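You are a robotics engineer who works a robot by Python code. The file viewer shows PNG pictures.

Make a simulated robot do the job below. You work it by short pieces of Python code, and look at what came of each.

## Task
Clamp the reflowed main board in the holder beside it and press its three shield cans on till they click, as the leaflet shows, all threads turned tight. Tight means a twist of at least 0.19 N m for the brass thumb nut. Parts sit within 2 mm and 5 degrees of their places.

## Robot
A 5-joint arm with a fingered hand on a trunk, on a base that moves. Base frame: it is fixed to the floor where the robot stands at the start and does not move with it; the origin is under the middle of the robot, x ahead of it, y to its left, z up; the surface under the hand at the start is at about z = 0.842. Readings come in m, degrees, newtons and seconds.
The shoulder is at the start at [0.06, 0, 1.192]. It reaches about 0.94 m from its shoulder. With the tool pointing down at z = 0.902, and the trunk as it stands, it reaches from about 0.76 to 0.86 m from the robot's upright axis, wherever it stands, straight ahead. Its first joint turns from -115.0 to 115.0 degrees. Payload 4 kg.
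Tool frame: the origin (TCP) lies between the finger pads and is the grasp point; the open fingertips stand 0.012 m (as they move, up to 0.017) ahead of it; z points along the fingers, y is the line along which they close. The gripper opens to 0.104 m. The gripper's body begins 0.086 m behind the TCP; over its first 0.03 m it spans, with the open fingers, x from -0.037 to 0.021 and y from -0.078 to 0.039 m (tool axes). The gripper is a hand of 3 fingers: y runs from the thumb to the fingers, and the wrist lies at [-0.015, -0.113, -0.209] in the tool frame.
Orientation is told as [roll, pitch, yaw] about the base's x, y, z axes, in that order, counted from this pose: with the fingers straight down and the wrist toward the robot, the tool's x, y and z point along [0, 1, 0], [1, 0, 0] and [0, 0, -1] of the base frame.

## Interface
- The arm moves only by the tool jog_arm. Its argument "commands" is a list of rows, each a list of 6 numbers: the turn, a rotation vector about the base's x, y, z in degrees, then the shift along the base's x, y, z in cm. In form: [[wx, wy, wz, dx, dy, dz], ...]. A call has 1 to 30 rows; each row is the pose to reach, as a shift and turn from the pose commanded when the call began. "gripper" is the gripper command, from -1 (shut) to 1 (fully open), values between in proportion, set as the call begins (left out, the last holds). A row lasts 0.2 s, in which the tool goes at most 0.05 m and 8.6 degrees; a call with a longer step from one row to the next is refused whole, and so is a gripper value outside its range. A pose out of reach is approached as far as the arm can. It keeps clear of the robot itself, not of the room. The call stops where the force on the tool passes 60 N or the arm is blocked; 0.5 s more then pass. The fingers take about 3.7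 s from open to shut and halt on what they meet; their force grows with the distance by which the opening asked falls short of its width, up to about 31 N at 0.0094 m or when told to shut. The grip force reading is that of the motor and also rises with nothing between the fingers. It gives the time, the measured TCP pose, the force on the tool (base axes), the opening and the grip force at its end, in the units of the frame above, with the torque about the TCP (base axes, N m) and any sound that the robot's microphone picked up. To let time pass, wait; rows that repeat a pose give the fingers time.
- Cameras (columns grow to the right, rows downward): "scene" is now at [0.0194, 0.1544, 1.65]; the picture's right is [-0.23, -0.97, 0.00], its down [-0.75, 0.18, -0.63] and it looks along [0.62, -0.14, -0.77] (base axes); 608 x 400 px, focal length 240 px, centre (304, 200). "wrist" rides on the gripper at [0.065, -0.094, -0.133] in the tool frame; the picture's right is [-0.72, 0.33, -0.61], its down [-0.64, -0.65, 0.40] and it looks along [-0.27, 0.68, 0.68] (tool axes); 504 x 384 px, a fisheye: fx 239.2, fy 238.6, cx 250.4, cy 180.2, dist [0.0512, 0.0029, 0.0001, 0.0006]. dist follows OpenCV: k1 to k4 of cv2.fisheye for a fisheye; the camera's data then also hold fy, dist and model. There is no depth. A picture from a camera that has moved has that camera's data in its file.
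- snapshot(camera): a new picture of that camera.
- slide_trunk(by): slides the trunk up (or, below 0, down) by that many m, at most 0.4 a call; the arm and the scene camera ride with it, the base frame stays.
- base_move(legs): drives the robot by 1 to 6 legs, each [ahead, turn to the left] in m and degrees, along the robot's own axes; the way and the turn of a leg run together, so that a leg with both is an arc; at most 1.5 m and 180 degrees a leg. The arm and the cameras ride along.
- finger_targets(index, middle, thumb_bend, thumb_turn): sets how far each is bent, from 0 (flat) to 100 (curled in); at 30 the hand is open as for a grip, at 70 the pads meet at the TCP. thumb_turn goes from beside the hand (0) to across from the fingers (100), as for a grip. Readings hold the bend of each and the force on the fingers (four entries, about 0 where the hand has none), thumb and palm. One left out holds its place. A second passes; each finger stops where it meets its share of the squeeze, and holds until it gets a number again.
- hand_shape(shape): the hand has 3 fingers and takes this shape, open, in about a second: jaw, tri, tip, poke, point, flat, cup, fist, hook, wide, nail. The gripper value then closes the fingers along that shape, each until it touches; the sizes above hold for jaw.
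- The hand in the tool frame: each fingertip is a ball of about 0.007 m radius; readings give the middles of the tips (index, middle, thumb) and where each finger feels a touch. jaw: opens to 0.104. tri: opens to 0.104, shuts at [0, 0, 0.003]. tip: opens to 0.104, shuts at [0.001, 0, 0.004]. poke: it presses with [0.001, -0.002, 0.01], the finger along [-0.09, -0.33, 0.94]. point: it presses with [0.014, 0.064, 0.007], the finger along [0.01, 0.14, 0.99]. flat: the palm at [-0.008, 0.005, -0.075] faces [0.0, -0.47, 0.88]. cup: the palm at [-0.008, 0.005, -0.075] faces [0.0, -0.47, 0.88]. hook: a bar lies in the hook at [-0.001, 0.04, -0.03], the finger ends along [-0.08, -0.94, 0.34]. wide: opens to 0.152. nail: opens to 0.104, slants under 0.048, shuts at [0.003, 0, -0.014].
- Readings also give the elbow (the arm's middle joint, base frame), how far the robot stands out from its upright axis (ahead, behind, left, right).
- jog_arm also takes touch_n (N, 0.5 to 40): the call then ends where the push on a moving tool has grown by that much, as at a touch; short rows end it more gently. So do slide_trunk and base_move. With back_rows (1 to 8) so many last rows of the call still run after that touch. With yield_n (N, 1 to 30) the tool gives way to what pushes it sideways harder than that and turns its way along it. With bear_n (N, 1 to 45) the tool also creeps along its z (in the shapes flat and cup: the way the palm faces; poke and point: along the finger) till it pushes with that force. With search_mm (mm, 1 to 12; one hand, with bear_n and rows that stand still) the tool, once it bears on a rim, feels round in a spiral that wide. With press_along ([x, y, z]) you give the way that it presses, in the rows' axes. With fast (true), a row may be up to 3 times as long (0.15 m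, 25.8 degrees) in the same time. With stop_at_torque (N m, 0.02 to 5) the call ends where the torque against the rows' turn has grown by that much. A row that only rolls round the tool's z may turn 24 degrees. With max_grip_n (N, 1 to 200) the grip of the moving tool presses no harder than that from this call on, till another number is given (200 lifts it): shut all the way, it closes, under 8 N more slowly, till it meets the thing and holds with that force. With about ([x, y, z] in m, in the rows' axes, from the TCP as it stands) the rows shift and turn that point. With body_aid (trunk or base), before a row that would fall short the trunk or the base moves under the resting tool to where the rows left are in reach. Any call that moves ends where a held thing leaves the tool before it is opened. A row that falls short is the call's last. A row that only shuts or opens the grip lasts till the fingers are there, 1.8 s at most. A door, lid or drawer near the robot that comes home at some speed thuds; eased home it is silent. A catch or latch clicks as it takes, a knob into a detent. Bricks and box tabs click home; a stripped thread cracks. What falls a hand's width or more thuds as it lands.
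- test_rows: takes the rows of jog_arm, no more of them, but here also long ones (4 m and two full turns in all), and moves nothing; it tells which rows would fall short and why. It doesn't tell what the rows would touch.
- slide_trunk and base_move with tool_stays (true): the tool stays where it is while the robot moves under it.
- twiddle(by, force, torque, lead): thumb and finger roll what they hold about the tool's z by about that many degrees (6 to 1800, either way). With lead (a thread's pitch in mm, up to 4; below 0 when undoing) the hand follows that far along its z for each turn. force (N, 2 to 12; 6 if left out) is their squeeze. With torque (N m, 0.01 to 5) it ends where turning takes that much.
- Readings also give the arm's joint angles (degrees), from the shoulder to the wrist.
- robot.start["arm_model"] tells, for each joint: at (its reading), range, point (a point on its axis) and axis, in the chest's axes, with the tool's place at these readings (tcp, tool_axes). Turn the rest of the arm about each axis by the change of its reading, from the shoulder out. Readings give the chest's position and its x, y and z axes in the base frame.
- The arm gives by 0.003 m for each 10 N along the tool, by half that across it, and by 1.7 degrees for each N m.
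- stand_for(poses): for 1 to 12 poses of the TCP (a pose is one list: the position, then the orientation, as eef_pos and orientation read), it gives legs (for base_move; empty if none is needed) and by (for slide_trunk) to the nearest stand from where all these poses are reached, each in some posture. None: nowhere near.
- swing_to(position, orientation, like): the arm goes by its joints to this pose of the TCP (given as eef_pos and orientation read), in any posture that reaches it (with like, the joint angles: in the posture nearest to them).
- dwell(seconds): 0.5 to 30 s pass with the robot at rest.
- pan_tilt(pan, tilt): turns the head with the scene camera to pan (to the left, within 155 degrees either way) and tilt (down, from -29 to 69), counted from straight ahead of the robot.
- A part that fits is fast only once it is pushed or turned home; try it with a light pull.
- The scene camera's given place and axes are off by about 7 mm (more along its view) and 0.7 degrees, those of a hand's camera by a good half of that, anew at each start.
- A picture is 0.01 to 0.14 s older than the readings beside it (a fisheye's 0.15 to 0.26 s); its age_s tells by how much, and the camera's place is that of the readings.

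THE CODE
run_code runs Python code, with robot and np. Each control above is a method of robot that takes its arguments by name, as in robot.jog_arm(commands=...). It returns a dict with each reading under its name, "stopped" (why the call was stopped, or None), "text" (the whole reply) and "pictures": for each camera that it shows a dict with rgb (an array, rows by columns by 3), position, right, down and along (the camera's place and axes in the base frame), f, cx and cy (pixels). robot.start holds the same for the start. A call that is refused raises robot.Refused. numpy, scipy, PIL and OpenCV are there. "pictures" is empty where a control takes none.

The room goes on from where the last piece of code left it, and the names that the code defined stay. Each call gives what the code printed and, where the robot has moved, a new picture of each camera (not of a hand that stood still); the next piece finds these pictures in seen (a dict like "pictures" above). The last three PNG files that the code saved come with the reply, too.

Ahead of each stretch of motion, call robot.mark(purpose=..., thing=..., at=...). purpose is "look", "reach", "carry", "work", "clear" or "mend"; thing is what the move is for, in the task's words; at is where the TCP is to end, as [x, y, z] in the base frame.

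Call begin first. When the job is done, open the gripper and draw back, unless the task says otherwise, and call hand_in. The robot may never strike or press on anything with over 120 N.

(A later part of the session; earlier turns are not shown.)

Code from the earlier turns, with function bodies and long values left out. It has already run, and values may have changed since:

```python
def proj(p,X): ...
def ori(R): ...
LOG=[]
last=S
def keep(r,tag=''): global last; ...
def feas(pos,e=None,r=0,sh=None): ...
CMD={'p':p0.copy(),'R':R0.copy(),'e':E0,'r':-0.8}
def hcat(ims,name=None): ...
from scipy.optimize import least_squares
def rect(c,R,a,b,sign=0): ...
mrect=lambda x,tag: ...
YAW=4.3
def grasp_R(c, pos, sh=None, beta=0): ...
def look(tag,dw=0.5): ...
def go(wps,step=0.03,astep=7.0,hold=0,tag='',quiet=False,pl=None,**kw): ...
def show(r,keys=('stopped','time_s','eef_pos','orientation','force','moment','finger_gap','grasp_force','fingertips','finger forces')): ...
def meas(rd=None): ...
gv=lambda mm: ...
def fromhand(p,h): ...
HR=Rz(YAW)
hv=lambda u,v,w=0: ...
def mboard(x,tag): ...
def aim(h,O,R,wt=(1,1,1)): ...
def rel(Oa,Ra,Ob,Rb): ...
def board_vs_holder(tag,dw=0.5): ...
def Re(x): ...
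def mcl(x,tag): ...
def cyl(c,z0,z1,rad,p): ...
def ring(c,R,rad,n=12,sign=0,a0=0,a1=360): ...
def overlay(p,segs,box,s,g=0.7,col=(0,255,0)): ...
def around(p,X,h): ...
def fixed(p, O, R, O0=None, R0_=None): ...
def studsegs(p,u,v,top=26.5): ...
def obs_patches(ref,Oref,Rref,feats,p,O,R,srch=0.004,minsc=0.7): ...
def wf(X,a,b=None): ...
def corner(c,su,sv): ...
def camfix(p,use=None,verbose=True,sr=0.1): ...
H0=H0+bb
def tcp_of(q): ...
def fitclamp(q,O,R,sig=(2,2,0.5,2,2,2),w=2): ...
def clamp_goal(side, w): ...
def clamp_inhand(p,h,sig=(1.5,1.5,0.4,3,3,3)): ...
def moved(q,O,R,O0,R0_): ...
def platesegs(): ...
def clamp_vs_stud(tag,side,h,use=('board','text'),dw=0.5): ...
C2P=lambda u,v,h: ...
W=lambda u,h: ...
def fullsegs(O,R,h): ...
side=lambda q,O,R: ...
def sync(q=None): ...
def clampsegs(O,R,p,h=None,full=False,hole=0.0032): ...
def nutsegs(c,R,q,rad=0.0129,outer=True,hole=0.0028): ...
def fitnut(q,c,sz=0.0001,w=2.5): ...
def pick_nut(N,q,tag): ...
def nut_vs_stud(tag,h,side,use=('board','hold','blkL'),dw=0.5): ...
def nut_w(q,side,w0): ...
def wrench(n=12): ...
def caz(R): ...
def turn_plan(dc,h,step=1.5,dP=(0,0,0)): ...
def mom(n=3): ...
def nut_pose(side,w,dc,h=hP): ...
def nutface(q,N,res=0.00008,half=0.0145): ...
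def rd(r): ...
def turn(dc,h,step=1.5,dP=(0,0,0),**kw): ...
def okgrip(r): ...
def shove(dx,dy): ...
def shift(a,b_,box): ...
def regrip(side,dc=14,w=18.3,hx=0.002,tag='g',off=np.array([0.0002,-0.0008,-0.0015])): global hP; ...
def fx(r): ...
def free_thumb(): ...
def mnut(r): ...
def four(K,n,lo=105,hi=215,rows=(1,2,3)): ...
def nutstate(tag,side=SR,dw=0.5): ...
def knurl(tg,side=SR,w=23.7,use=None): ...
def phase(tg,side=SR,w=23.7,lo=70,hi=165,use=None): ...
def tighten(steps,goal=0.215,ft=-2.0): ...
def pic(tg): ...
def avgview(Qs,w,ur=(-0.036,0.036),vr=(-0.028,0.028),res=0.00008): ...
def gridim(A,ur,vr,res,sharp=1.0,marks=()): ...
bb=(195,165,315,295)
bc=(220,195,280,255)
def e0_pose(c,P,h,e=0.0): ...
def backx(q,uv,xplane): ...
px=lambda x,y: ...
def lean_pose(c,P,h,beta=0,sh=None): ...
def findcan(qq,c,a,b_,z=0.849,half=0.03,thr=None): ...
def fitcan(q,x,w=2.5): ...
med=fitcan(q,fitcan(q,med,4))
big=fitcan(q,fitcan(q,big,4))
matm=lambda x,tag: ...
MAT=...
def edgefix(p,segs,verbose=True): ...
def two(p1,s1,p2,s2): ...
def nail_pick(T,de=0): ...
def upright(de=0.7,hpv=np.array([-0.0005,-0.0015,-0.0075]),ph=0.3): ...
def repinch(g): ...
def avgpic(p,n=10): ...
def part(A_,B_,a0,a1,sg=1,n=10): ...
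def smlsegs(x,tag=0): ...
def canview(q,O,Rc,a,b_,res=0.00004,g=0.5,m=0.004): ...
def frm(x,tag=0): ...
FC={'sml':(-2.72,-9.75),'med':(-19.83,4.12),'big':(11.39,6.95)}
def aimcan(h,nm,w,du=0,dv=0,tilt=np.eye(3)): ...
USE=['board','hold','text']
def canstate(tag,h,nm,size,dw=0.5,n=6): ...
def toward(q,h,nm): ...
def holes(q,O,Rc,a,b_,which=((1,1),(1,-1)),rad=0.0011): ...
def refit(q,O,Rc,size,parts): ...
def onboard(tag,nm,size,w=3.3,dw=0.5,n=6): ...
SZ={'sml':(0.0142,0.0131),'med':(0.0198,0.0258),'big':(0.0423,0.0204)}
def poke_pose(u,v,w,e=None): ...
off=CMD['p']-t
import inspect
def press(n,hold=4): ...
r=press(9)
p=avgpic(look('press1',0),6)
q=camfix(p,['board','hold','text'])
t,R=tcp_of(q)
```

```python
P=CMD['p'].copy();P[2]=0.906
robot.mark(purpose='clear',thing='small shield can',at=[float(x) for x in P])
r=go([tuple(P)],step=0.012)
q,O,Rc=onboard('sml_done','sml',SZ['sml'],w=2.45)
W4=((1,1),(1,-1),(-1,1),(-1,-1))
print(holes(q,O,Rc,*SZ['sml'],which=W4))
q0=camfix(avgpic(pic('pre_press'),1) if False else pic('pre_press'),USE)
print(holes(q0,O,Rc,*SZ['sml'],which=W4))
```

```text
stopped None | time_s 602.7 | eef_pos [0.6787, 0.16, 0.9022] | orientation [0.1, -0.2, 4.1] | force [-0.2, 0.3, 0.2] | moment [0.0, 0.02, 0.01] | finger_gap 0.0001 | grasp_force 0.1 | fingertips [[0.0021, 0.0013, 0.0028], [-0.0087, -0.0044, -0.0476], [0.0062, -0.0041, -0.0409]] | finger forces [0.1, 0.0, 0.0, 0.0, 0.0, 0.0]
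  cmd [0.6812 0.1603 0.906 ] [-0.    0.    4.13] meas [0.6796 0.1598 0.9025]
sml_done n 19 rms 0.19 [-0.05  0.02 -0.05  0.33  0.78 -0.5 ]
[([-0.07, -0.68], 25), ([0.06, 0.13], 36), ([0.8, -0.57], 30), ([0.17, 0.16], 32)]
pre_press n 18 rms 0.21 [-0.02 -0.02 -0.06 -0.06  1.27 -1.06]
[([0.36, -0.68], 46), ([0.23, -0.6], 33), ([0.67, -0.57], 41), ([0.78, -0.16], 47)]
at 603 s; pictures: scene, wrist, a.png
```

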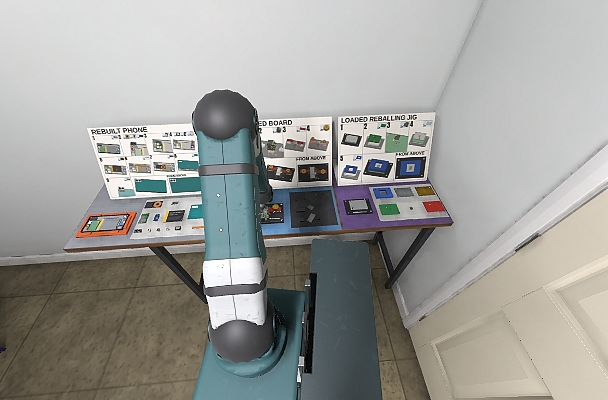

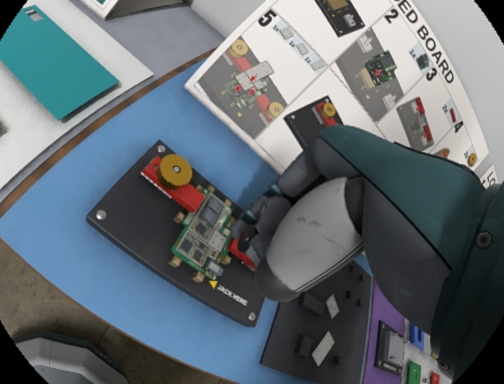

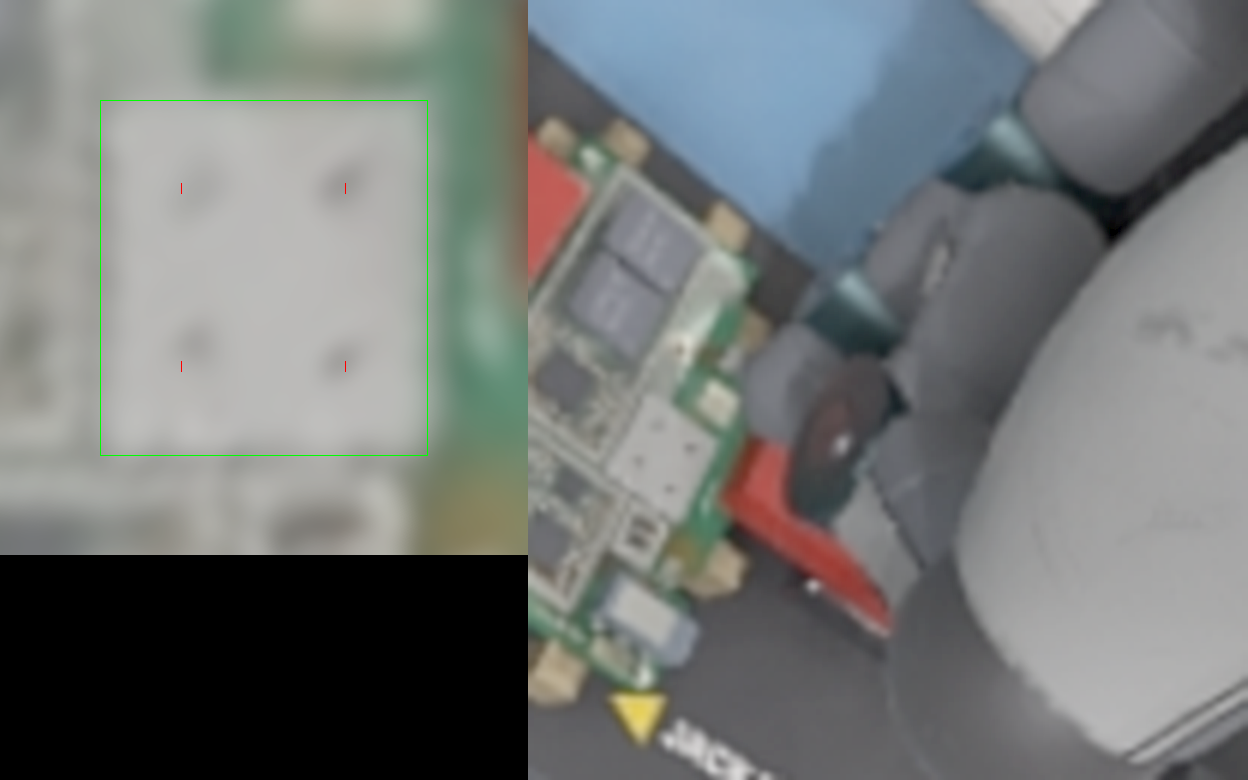

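```python
CMD['p'][2]=tcp_of(q)[0][2]+0.0005
print(CMD['p'],meas()[0],tcp_of(q)[0],off,MAT,med,big)
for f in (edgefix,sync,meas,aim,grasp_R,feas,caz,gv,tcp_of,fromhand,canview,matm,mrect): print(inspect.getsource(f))
hM=np.array([0.003,-0.0018,-0.009])
o=lean_pose(med[3],med[:3],hM,-1);print(o[0],ori(o[1]),o[2:])
# log of the small can's pick
for tg,r_ in LOG[-42:]:
    print(tg,r_.get('time_s'),r_.get('eef_pos'),r_.get('orientation'),r_.get('finger_gap'),r_.get('force'),r_.get('finger forces'),r_.get('touch'))
```

```text
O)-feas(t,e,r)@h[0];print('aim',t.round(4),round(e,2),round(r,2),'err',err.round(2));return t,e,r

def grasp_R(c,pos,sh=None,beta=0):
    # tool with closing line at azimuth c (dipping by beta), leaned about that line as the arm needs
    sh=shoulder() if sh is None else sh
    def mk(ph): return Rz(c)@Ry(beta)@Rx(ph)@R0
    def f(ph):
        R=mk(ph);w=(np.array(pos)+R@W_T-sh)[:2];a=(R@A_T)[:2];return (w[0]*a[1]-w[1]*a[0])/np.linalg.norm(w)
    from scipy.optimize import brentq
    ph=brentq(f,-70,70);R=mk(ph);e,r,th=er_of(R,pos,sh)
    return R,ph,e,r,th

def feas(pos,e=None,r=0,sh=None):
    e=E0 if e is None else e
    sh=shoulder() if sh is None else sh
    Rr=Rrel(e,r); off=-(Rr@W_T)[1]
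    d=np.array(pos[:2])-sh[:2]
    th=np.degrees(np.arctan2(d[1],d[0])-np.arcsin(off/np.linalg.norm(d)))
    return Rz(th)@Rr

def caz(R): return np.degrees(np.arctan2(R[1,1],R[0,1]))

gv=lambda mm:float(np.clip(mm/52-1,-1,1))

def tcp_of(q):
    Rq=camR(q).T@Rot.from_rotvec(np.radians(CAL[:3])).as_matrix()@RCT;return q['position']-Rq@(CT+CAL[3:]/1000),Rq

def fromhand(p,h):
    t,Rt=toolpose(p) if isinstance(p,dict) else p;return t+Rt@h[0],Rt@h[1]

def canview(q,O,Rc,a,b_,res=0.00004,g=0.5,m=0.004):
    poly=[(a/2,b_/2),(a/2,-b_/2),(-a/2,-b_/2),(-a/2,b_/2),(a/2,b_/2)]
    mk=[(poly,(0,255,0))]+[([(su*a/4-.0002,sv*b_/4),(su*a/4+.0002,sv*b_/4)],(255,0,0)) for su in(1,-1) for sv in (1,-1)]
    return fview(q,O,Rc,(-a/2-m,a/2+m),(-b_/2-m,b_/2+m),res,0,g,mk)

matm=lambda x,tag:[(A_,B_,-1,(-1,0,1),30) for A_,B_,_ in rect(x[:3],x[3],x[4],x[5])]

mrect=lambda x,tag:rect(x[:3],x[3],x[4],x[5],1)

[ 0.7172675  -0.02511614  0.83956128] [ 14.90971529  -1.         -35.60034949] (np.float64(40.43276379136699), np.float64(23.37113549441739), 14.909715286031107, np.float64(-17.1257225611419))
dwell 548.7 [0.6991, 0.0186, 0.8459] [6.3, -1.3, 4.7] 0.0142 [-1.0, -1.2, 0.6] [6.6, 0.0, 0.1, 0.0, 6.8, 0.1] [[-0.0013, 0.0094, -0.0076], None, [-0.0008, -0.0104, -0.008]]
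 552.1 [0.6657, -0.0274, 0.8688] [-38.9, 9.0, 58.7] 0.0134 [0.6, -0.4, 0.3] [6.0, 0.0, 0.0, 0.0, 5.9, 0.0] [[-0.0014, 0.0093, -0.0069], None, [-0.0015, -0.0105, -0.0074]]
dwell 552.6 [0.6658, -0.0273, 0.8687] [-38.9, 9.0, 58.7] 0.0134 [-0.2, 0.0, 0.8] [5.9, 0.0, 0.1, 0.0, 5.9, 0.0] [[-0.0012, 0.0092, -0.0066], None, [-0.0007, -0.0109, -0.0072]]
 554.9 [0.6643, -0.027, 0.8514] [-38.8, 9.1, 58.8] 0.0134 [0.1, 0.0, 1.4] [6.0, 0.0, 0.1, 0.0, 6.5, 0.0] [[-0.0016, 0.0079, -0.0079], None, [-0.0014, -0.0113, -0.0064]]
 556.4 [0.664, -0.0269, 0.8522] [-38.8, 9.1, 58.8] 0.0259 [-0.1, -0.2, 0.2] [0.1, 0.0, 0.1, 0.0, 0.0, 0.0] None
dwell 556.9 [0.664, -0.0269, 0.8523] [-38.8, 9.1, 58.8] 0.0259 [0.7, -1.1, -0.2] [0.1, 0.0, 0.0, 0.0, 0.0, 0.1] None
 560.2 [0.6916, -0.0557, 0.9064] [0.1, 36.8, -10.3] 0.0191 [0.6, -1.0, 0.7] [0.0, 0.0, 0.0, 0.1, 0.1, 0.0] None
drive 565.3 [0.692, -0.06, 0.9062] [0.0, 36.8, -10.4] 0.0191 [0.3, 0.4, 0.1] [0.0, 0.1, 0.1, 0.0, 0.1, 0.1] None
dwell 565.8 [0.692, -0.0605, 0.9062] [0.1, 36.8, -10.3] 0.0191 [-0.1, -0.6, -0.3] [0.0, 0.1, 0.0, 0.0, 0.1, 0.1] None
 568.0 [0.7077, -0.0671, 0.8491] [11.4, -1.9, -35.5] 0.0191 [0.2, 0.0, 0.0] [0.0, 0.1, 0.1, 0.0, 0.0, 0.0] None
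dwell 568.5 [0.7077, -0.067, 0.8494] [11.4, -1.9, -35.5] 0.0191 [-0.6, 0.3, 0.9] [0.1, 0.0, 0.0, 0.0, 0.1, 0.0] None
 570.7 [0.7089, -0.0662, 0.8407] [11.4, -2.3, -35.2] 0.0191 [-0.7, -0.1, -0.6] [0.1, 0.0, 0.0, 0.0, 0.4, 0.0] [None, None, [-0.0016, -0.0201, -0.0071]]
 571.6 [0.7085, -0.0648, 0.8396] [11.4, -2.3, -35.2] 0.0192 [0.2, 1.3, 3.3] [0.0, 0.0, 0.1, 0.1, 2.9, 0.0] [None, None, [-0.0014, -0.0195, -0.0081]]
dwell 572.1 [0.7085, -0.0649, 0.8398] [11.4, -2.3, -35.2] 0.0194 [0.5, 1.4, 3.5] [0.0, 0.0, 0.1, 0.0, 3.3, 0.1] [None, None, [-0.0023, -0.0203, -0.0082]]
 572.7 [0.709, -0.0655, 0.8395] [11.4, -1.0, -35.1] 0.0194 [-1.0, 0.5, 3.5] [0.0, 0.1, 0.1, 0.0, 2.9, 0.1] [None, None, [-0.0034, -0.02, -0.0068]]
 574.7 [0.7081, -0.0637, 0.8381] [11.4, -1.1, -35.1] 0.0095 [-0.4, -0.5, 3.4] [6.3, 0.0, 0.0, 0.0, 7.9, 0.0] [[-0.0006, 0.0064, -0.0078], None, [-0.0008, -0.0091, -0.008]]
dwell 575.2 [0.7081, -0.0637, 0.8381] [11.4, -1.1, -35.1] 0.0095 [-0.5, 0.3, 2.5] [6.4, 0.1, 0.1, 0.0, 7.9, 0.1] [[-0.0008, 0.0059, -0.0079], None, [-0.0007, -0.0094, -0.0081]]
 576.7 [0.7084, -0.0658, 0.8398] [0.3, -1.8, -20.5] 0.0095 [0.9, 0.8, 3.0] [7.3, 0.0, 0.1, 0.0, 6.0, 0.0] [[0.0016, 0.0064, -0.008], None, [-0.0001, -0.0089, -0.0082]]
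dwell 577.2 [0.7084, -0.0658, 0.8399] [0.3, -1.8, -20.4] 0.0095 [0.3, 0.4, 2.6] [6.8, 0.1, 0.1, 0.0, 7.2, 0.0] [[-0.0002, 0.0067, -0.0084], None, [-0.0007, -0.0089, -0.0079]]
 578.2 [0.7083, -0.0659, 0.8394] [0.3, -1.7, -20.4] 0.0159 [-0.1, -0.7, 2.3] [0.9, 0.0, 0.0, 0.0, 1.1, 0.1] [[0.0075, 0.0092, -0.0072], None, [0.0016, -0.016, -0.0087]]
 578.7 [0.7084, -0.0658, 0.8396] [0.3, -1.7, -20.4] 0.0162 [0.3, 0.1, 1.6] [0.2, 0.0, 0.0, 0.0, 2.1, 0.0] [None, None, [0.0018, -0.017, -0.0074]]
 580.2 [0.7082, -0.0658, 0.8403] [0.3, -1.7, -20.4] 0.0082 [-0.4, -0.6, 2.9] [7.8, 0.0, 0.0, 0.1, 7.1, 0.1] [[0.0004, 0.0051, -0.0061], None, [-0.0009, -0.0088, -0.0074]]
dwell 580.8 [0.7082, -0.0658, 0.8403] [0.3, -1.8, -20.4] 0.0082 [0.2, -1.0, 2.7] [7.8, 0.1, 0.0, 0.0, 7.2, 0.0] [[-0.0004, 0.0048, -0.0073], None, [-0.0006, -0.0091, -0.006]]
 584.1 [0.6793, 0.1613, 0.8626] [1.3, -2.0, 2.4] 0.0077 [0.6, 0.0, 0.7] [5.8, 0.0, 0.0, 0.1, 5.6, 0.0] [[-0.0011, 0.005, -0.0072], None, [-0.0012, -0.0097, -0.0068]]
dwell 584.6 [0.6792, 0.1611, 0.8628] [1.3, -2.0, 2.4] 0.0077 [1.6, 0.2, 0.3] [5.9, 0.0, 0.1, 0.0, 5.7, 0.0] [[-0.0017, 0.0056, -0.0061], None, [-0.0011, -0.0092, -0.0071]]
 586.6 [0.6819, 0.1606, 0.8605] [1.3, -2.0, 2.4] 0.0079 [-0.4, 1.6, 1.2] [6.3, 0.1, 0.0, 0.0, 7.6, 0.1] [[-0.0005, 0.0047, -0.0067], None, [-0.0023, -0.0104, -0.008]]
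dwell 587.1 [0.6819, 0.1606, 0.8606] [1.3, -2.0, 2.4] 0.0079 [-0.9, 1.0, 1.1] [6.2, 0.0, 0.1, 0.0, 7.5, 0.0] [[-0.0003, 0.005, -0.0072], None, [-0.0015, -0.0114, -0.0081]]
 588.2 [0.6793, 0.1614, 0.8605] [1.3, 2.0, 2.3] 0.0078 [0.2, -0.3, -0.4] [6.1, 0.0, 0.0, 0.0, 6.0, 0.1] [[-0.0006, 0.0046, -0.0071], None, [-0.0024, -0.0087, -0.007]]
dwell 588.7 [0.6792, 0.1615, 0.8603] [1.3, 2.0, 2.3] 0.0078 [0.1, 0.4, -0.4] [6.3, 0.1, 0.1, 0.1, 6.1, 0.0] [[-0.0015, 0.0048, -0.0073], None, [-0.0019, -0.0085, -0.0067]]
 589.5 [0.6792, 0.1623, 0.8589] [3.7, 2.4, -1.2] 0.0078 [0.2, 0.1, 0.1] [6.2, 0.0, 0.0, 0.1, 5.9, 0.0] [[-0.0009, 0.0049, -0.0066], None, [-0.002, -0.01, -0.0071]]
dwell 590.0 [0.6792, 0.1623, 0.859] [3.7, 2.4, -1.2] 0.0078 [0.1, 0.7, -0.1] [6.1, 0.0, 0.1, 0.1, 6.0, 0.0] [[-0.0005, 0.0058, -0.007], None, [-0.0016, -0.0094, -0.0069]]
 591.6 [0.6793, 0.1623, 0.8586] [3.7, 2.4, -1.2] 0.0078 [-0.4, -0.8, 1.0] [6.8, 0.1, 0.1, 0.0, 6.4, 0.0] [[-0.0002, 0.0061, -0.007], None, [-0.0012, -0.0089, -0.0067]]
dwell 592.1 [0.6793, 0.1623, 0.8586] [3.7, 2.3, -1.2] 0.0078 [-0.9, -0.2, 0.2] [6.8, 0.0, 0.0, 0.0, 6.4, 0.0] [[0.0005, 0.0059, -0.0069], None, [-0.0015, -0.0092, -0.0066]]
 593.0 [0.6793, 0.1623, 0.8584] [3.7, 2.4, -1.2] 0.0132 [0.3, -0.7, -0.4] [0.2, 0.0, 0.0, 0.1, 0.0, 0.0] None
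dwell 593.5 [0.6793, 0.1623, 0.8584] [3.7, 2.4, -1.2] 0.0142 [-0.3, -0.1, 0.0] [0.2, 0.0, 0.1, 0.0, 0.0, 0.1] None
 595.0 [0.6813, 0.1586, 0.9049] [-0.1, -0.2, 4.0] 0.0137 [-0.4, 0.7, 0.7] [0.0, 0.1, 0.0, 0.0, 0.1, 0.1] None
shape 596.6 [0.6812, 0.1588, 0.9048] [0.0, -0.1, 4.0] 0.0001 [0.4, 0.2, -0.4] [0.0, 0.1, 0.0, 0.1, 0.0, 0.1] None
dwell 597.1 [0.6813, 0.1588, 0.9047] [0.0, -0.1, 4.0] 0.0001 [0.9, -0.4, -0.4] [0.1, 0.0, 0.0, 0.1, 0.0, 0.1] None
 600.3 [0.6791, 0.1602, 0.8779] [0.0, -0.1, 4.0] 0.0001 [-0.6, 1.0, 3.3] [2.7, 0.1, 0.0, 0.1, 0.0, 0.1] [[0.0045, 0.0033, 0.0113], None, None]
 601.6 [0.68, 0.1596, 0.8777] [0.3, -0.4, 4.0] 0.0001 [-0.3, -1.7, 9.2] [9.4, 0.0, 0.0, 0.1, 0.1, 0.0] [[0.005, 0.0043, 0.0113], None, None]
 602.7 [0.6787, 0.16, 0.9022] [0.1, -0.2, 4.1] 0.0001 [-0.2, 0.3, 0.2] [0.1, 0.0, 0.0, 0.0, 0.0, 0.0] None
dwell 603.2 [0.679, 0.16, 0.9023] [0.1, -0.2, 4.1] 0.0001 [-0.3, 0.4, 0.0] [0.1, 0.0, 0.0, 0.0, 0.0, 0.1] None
at 603 s; pictures: none, as the robot has not moved
```

```python
print(off,MAT,CMD['p'])
o=lean_pose(med[3],med[:3],hM,-0.3);T=o[0]+off
robot.mark(purpose='reach',thing='medium shield can',at=[float(x) for x in T])
go([(0.682,0.145,0.912),(0.686,0.08,0.910,38.5,11),(0.692,0.0,0.892,o[2],o[3])],step=0.03)
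r=keep(robot.hand_shape(shape='nail'),'shape');show(r)
import math
print(T)
```

```text
[0.0026394  0.00075548 0.00069623] [ 0.7157984  -0.03268057  0.84530185  4.34879757  0.19115728  0.19076294] [0.68123373 0.16031683 0.90324023]
stopped None | time_s 605.1 | eef_pos [0.6888, -0.0007, 0.8908] | orientation [14.7, -0.7, -33.7] | force [-1.0, 0.0, -0.1] | moment [0.02, 0.02, 0.02] | finger_gap 0.0001 | grasp_force 0.1 | fingertips [[0.002, -0.0008, 0.003], [-0.0087, -0.0044, -0.0476], [0.0062, -0.0041, -0.0409]] | finger forces [0.0, 0.1, 0.0, 0.0, 0.0, 0.0]
  cmd [0.692 0.    0.892] [ 14.68  -0.3  -33.76] meas [ 0.69   -0.001   0.8915]
stopped None | time_s 606.0 | eef_pos [0.6887, -0.0015, 0.8915] | orientation [14.6, -0.8, -33.6] | force [-0.3, 0.9, 0.5] | moment [-0.01, 0.01, 0.02] | finger_gap 0.0981 | grasp_force 0.1 | fingertips [[0.0, 0.0573, 0.0029], [-0.0087, -0.0044, -0.0476], [0.0008, -0.0559, 0.0027]] | finger forces [0.0, 0.0, 0.1, 0.1, 0.0, 0.0]
[ 0.71979075 -0.02432458  0.84023664]
at 606 s; pictures: scene, wrist
```

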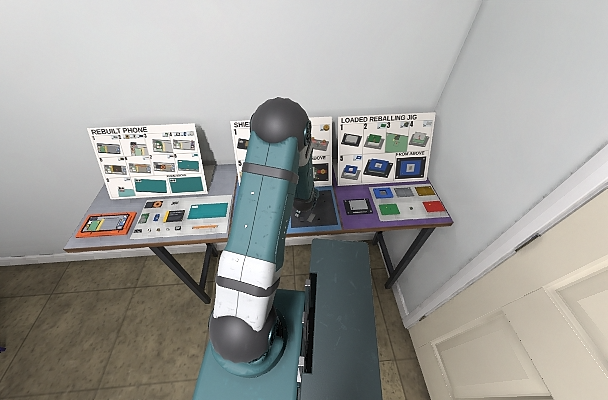

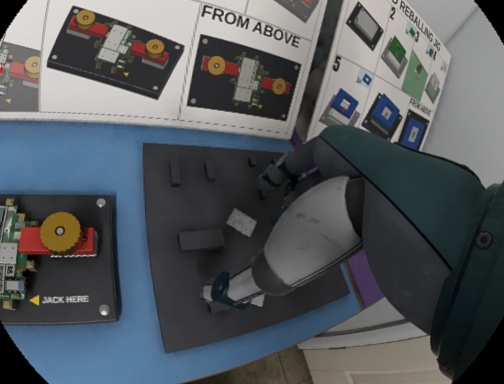

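```python
r=go(None,pl=two((T[0]-0.003,T[1]+0.002,0.874),0.003,T+[0,0,0.010],0.005),gripper=gv(25))
p=avgpic(look('med_hover',0.5),6)
q=edgefix(p,matm(MAT,0)+mrect(big,0))
print(tcp_of(q)[0],CMD['p']-tcp_of(q)[0])
x=fitcan(q,med);print(x)
hcat([overlay(q,mrect(med,0)+mrect(big,0)+[s[:3] for s in matm(MAT,0)],(100,100,400,380),4,0.5)],'a.png')
```

```text
stopped None | time_s 610.0 | eef_pos [0.7183, -0.0249, 0.8488] | orientation [14.6, -0.5, -35.1] | force [0.5, -0.8, -0.5] | moment [0.01, 0.02, -0.02] | finger_gap 0.0256 | grasp_force 0.0 | fingertips [[0.0026, 0.0205, -0.0143], [-0.0087, -0.0044, -0.0476], [0.004, -0.021, -0.0149]] | finger forces [0.0, 0.0, 0.0, 0.0, 0.0, 0.0]
  cmd [ 0.7198 -0.0243  0.8502] [ 14.68  -0.3  -35.43] meas [ 0.7186 -0.0245  0.8495]
n 113 rms px 0.35 x [-0.0001, 0.0004, 0.0002] sd [0.0, 0.0, 0.0001]
[ 0.71671115 -0.02480281  0.85017885] [3.07959837e-03 4.78223514e-04 5.77946846e-05]
n 32 rms px 0.19 x [0.7158, -0.0232, 0.849, -34.9035, 0.0198, 0.0257] sd [0.0001, 0.0001, 0.0, 0.4082, 0.0001, 0.0001]
[ 7.15764096e-01 -2.32050509e-02  8.48997502e-01 -3.49035278e+01
  1.98107479e-02  2.56812775e-02]
at 611 s; pictures: scene, wrist, a.png
```

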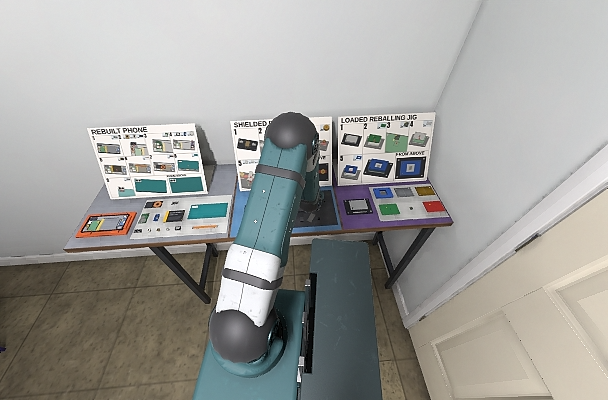

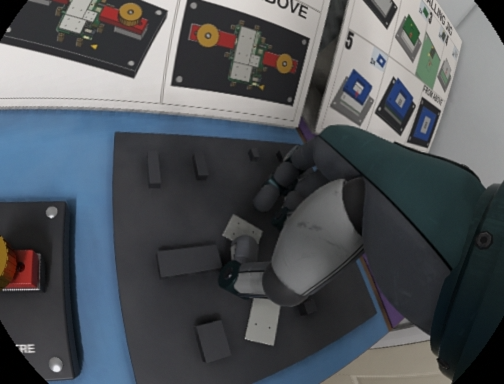

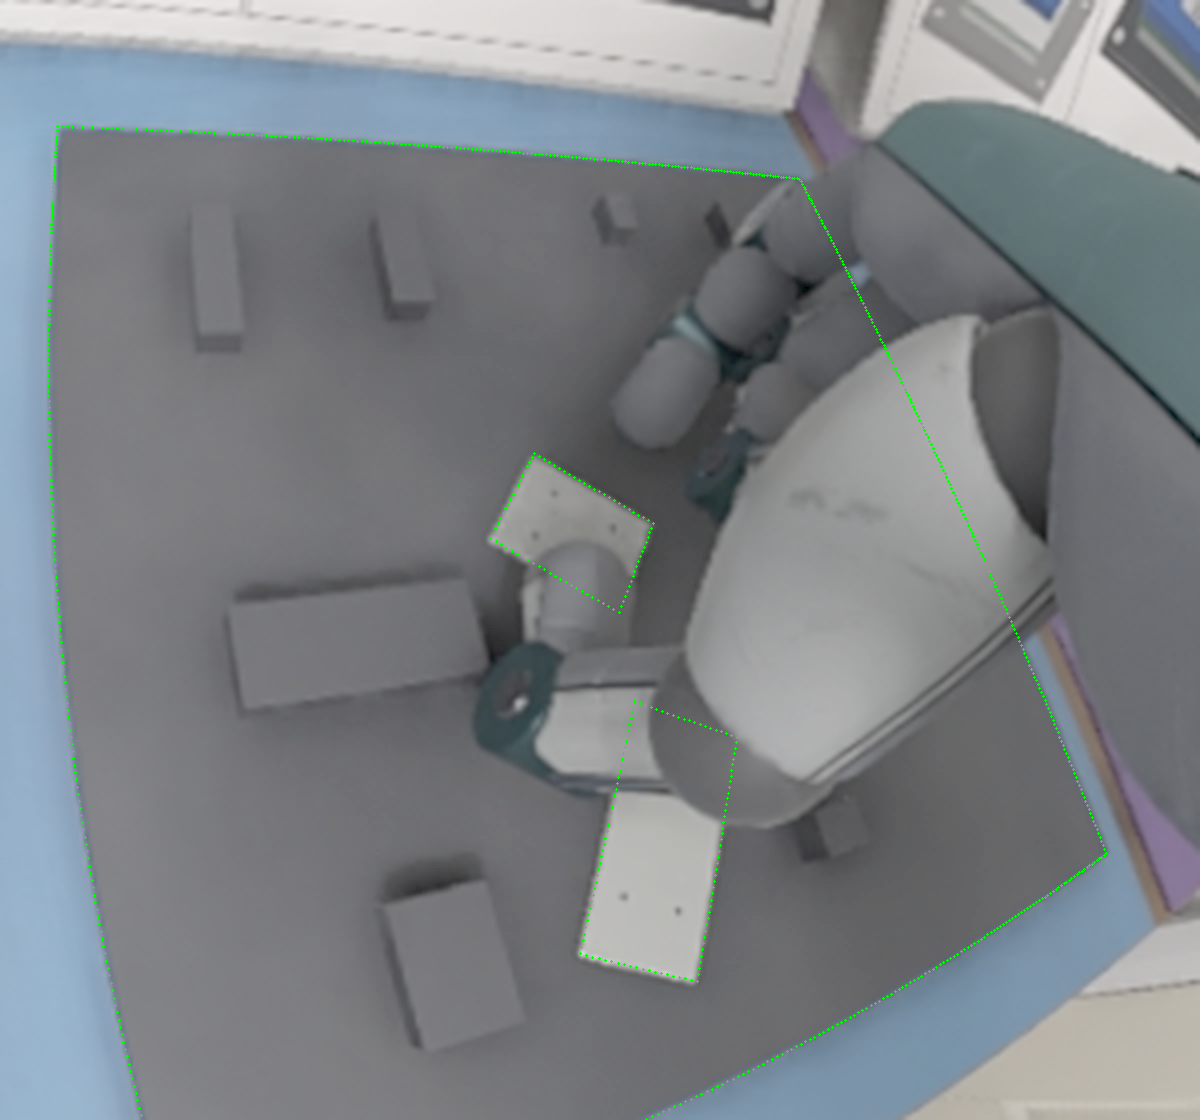

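```python
med=x.copy();t,R=tcp_of(q);offM=CMD['p']-t
def back(q,uv,z):
    s=least_squares(lambda d:proj(q,np.r_[d,z])-np.array(uv),[0.7,0.0],x_scale=0.01);return np.r_[s.x,z]
for uv in ((216,245),(221.8,266.3),(157.5,251),(160.5,277)):
    P=back(q,uv,0.8525);print(P.round(4),(R.T@(P-(t-[0,0,0.0105]))*1000).round(1))
print((R.T@(med[:3]-(t-[0,0,0.0105]))*1000).round(1),ori(R))
```

```text
[7.071e-01 1.000e-04 8.525e-01] [ 17.6 -22.1  -8.9]
[ 0.6929 -0.0011  0.8525] [  8.7 -33.  -11.3]
[0.7049 0.0371 0.8525] [ 45.6 -45.2  -1.8]
[0.6894 0.0366 0.8525] [ 36.7 -57.7  -4.3]
[ 3.1 -1.6 -8.8] [ 14.5707324   -0.56048856 -35.23802116]
at 611 s; pictures: none, as the robot has not moved
```

```python
hM=np.array([0.0046,-0.0018,-0.0086])
o=lean_pose(med[3]+0.3,med[:3],hM,-0.3);T=o[0]+offM;print(T,o[2:])
r=go(None,pl=two((*(T+[0,0,0.003]),o[2],o[3]),0.002,T-[0,0,0.004],0.0007),touch_n=2.2,gripper=gv(22))
r=go([tuple(CMD['p'])],hold=1,bear_n=3)
p=avgpic(look('med_onmat',0.5),6)
q=edgefix(p,matm(MAT,0)+mrect(big,0));t,R=tcp_of(q)
x=fitcan(q,med);print((R.T@(x[:3]-t)*1000).round(1),ori(R),last['finger forces'],last.get('touch'))
hcat([overlay(q,mrect(med,0),(190,160,310,280),7,0.5)],'a.png')
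```

```text
[ 0.71898955 -0.02577209  0.83961786] (np.float64(39.410230263029334), np.float64(21.991022891899547), 13.752113109878604, np.float64(-17.20053916083223))
stopped stopped in row 6: the force on the tool changed by as much as was asked; the commanded pose now lies on the row's line, as far along as the tool got | time_s 612.2 | eef_pos [0.7165, -0.0258, 0.8421] | orientation [14.0, -0.4, -34.6] | force [-0.6, 1.1, 1.1] | moment [-0.02, -0.03, -0.03] | finger_gap 0.0217 | grasp_force 0.1 | fingertips [[0.003, 0.0174, -0.0144], [-0.0087, -0.0044, -0.0476], [0.0024, -0.0198, -0.0148]] | finger forces [1.2, 0.0, 0.0, 0.0, 0.0, 0.0]
  extra: {'touch': [[-0.003, 0.0358, -0.0151], None, None]}
  cmd [ 0.719  -0.0258  0.8422] [ 13.75  -0.3  -34.46] meas [ 0.7172 -0.0254  0.8422]
stopped None | time_s 612.8 | eef_pos [0.7168, -0.0259, 0.8421] | orientation [14.0, -0.5, -34.6] | force [1.1, 1.2, 2.9] | moment [-0.09, -0.06, 0.05] | finger_gap 0.0219 | grasp_force 0.0 | fingertips [[0.0023, 0.0174, -0.0142], [-0.0087, -0.0044, -0.0476], [0.0024, -0.0198, -0.0148]] | finger forces [3.0, 0.1, 0.0, 0.1, 0.1, 0.1]
  extra: {'touch': [[-0.0029, 0.0362, -0.0153], None, None]}
  cmd [ 0.719  -0.0258  0.8418] [ 13.75  -0.3  -34.47] meas [ 0.7171 -0.0254  0.8418]
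n 111 rms px 0.35 x [0.0007, 0.0, -0.0006] sd [0.0, 0.0, 0.0001]
n 34 rms px 0.23 x [0.7158, -0.0232, 0.849, -34.7601, 0.0199, 0.0255] sd [0.0001, 0.0001, 0.0, 0.3873, 0.0001, 0.0001]
[ 3.9 -1.8 -5.9] [ 13.77373546  -0.57909659 -34.56537332] [3.3, 0.1, 0.0, 0.0, 0.0, 0.1] [[-0.0031, 0.0356, -0.0142], None, None]
at 613 s; pictures: scene, wrist, a.png
```

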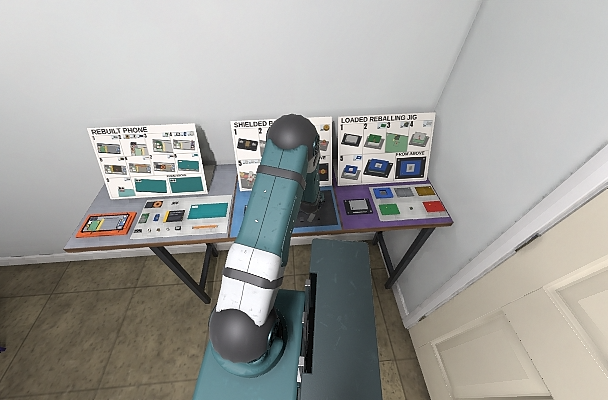

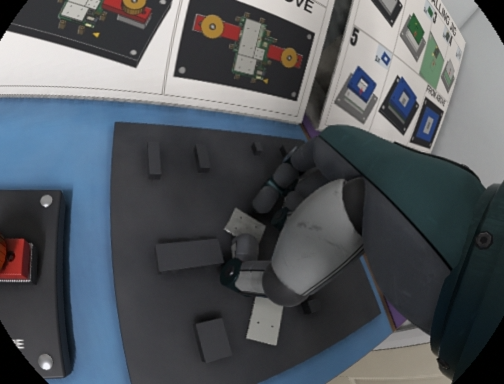

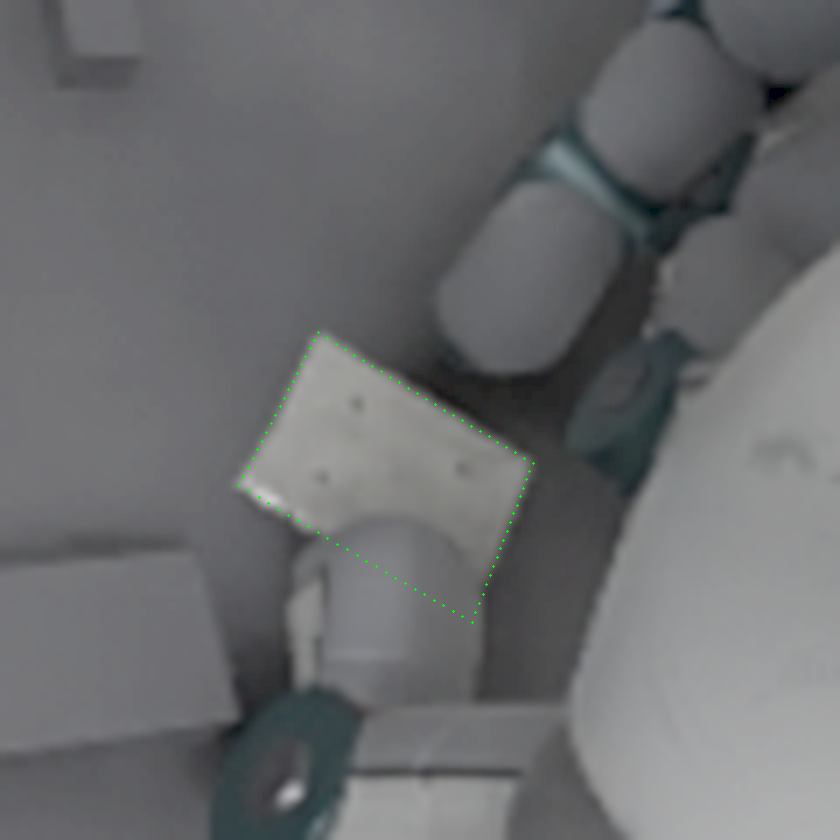

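```python
offM=np.array([0.0026,0.0005,0.0003])
hM=np.array([0.004,-0.0016,-0.0086])
o=lean_pose(med[3]+6.5,med[:3],hM,-0.3);T=o[0]+offM;print(T,o[2:])
r=go(None,pl=two((*(T+[0,0,0.0038]),o[2],o[3]),0.002,T-[0,0,0.003],0.0007),touch_n=2.2)
if not r['stopped'] or CMD['p'][2]<T[2]+0.002:
    r=go([tuple(CMD['p'])],hold=1,bear_n=3)
def matstate(tag,x0,others,box=(190,160,310,280),fit=True):
    p=avgpic(look(tag,0.5),6)
    q=edgefix(p,matm(MAT,0)+others);t,R=tcp_of(q)
    x=fitcan(q,x0) if fit else x0;print('can in tool',(R.T@(x[:3]-t)*1000).round(1),'tool',ori(R).round(1),'off',(CMD['p']-t).round(4),last['finger forces'],last.get('touch'))
    hcat([overlay(q,mrect(x,0),box,7,0.5)],'a.png');return q,x
q,x=matstate('med_onmat2',med,mrect(big,0))
```

```text
[ 0.71856938 -0.02578937  0.840189  ] (np.float64(38.203401845082055), np.float64(14.549753079674858), 8.93740269410434, np.float64(-16.8279959023334))
stopped stopped in row 10: the force on the tool changed by as much as was asked; the commanded pose now lies on the row's line, as far along as the tool got | time_s 615.8 | eef_pos [0.7166, -0.0264, 0.8391] | orientation [9.2, -0.1, -28.5] | force [0.1, -0.3, 0.1] | moment [-0.01, 0.01, 0.01] | finger_gap 0.0218 | grasp_force 0.0 | fingertips [[0.0023, 0.0174, -0.0142], [-0.0087, -0.0044, -0.0476], [0.0032, -0.0183, -0.0155]] | finger forces [0.0, 0.0, 0.0, 0.0, 0.6, 0.0]
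  extra: {'touch': [None, None, [-0.0019, -0.0206, -0.0065]]}
  cmd [ 0.7186 -0.0258  0.8388] [  8.94  -0.3  -28.27] meas [ 0.7172 -0.0256  0.8388]
stopped None | time_s 616.7 | eef_pos [0.7166, -0.0265, 0.8388] | orientation [9.1, -0.3, -28.4] | force [0.9, -0.2, 4.7] | moment [-0.02, 0.0, -0.03] | finger_gap 0.0222 | grasp_force 0.1 | fingertips [[0.0023, 0.0174, -0.0142], [-0.0087, -0.0044, -0.0476], [0.0029, -0.0193, -0.0155]] | finger forces [1.2, 0.0, 0.0, 0.1, 2.6, 0.1]
  extra: {'touch': [[0.0007, 0.0182, -0.0073], None, [-0.0027, -0.0216, -0.0089]]}
  cmd [ 0.7186 -0.0258  0.8387] [  8.94  -0.3  -28.27] meas [ 0.7174 -0.0257  0.8387]
n 113 rms px 0.38 x [0.0015, -0.0004, -0.0014] sd [0.0, 0.0, 0.0001]
n 34 rms px 0.23 x [0.7156, -0.0231, 0.849, -34.8797, 0.02, 0.0257] sd [0.0001, 0.0001, 0.0, 0.4154, 0.0001, 0.0001]
can in tool [ 4.1 -2.7 -9.4] tool [  9.   -0.3 -28.3] off [ 0.0018  0.0008 -0.0004] [0.4, 0.0, 0.0, 0.0, 3.0, 0.0] [[0.0015, 0.0188, -0.007], None, [-0.003, -0.0215, -0.0078]]
at 617 s; pictures: scene, wrist, a.png
```

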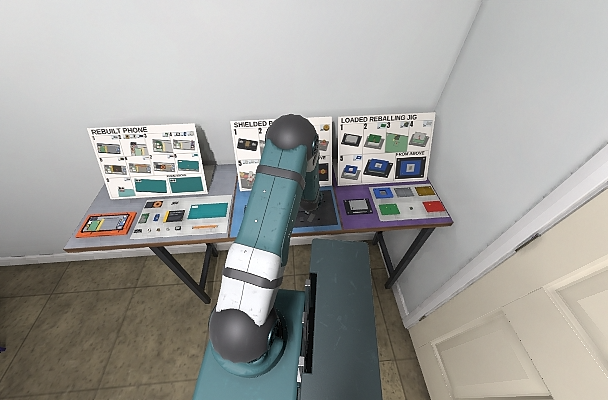

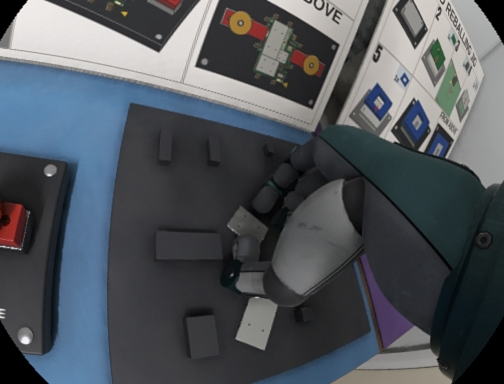

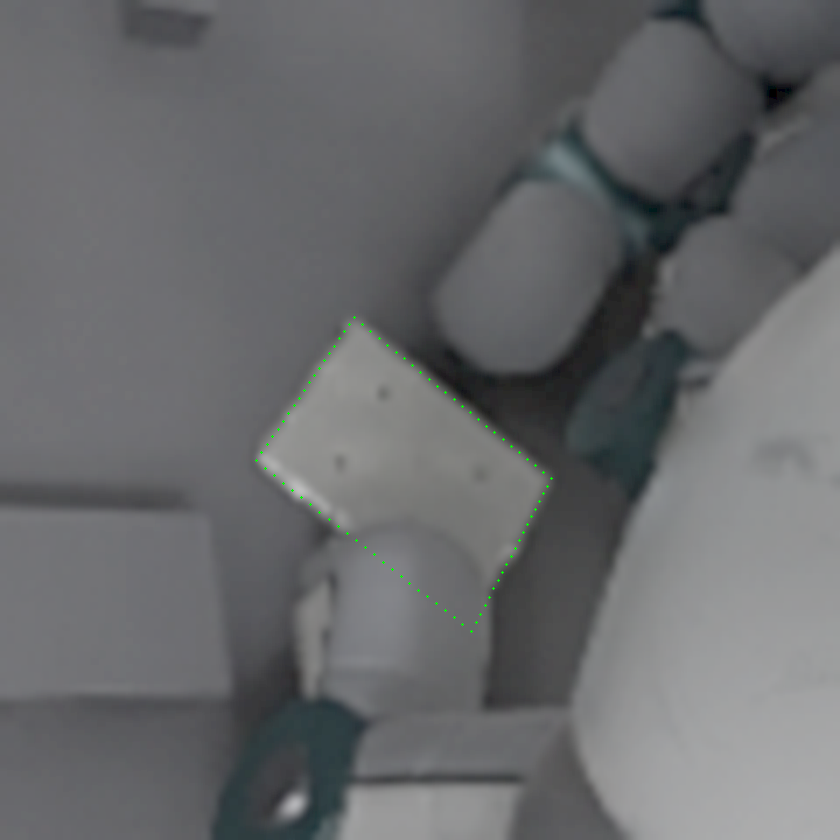

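```python
r=go([tuple(CMD['p'])],hold=3,gripper=-1,max_grip_n=5,bear_n=3)
x0=x.copy();x0[3]+=3
q,x=matstate('med_pinch',x0,mrect(big,0))
```

```text
stopped None | time_s 618.7 | eef_pos [0.7158, -0.026, 0.8384] | orientation [9.0, -0.4, -28.4] | force [-1.3, -0.5, 2.2] | moment [0.0, 0.0, 0.0] | finger_gap 0.0141 | grasp_force 4.7 | fingertips [[0.0031, 0.0146, -0.0131], [-0.0097, -0.0036, -0.0539], [0.0031, -0.0153, -0.0141]] | finger forces [6.0, 0.0, 0.1, 0.0, 6.5, 0.1]
  extra: {'mean force': [-1.02, 0.49, 3.75], 'touch': [[-0.0006, 0.0098, -0.0074], None, [-0.0013, -0.0093, -0.0068]]}
  cmd [ 0.7186 -0.0258  0.8387] [  8.94  -0.3  -28.26] meas [ 0.7167 -0.0261  0.8387]
n 114 rms px 0.36 x [0.0009, -0.0004, -0.0011] sd [0.0, 0.0, 0.0]
n 33 rms px 0.20 x [0.7164, -0.0234, 0.849, -30.9886, 0.02, 0.0257] sd [0.0001, 0.0001, 0.0, 0.3962, 0.0001, 0.0001]
can in tool [ 4.7 -1.1 -8.8] tool [  9.   -0.3 -28.4] off [ 0.0028  0.001  -0.0009] [6.0, 0.1, 0.1, 0.0, 6.4, 0.0] [[-0.0011, 0.0099, -0.0088], None, [-0.0013, -0.01, -0.008]]
at 619 s; pictures: scene, wrist, a.png
```

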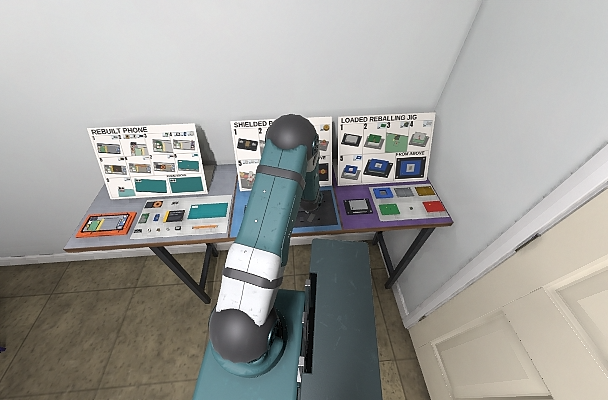

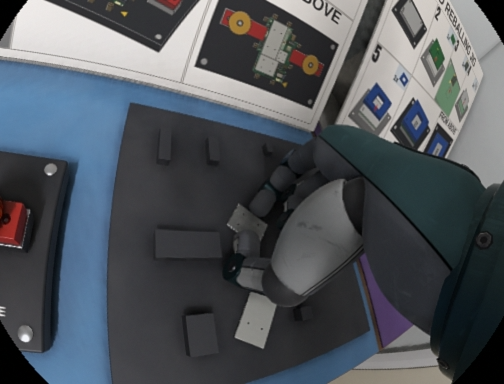

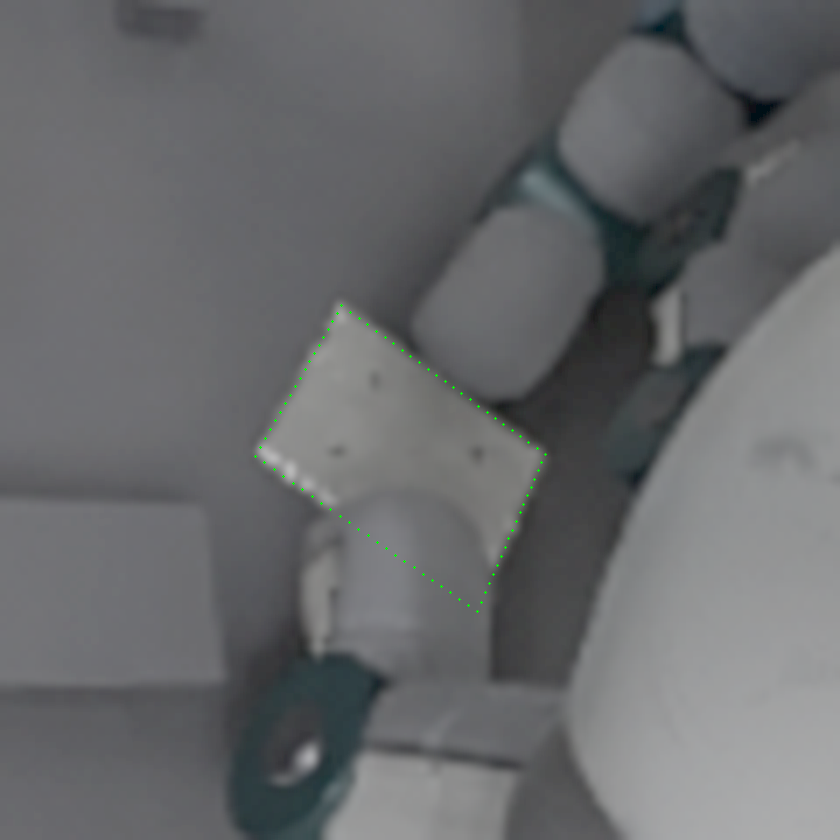

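```python
o=lean_pose(YAW+2.0,hv(*FC['med'],3.5),hM,0);print('phi at place',o[4],o[5])
def upright(de=0.7,hpv=np.array([-0.0005,-0.0015,-0.0075]),ph=0.3,n=1.5):
    P=CMD['p']+CMD['R']@hpv;beta=ori(CMD['R'])[1]-de
    c_=caz(feas(CMD['p']))-ph/0.7
    for k in range(3):
        o=lean_pose(c_,P,hpv,beta);c_+=(o[4]-ph)/0.7
    return go([(*o[0],o[2],o[3])],astep=3.5,bear_n=n)
y0=ori(CMD['R'])[2]
r=upright(de=0.5,ph=o[4],n=2.5)
x0=x.copy();x0[3]+=ori(CMD['R'])[2]-y0;x0[:2]=(CMD['p']-[0.0025,0.0008,0]+CMD['R']@np.array([0.0047,-0.0011,-0.008]))[:2]
q,x=matstate('med_up',x0,mrect(big,0))
```

```text
phi at place -0.6557103161613728 5.43166558434515
stopped None | time_s 620.6 | eef_pos [0.7157, -0.0265, 0.8384] | orientation [-0.5, -1.2, -15.0] | force [0.6, -0.2, 3.8] | moment [0.03, -0.02, -0.04] | finger_gap 0.0143 | grasp_force 5.1 | fingertips [[0.0026, 0.0143, -0.0137], [-0.0099, -0.0031, -0.0576], [0.0031, -0.0153, -0.0141]] | finger forces [8.2, 0.0, 0.1, 0.1, 6.3, 0.0]
  extra: {'touch': [[0.001, 0.0093, -0.0078], None, [-0.0015, -0.0109, -0.0068]]}
  cmd [ 0.7181 -0.0265  0.8386] [ -0.65  -0.8  -14.98] meas [ 0.7165 -0.0265  0.8386]
n 126 rms px 0.46 x [0.001, -0.001, 0.0003] sd [0.0, 0.0, 0.0]
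n 32 rms px 0.23 x [0.7159, -0.0227, 0.849, -18.289, 0.02, 0.0258] sd [0.0001, 0.0001, 0.0001, 0.5497, 0.0001, 0.0001]
can in tool [ 4.6 -0.9 -9.3] tool [ -0.6  -1.2 -15.1] off [ 0.0023  0.0009 -0.0012] [8.2, 0.0, 0.0, 0.1, 6.2, 0.0] [[0.0004, 0.0094, -0.0076], None, [-0.0013, -0.0115, -0.0081]]
at 621 s; pictures: scene, wrist, a.png
```

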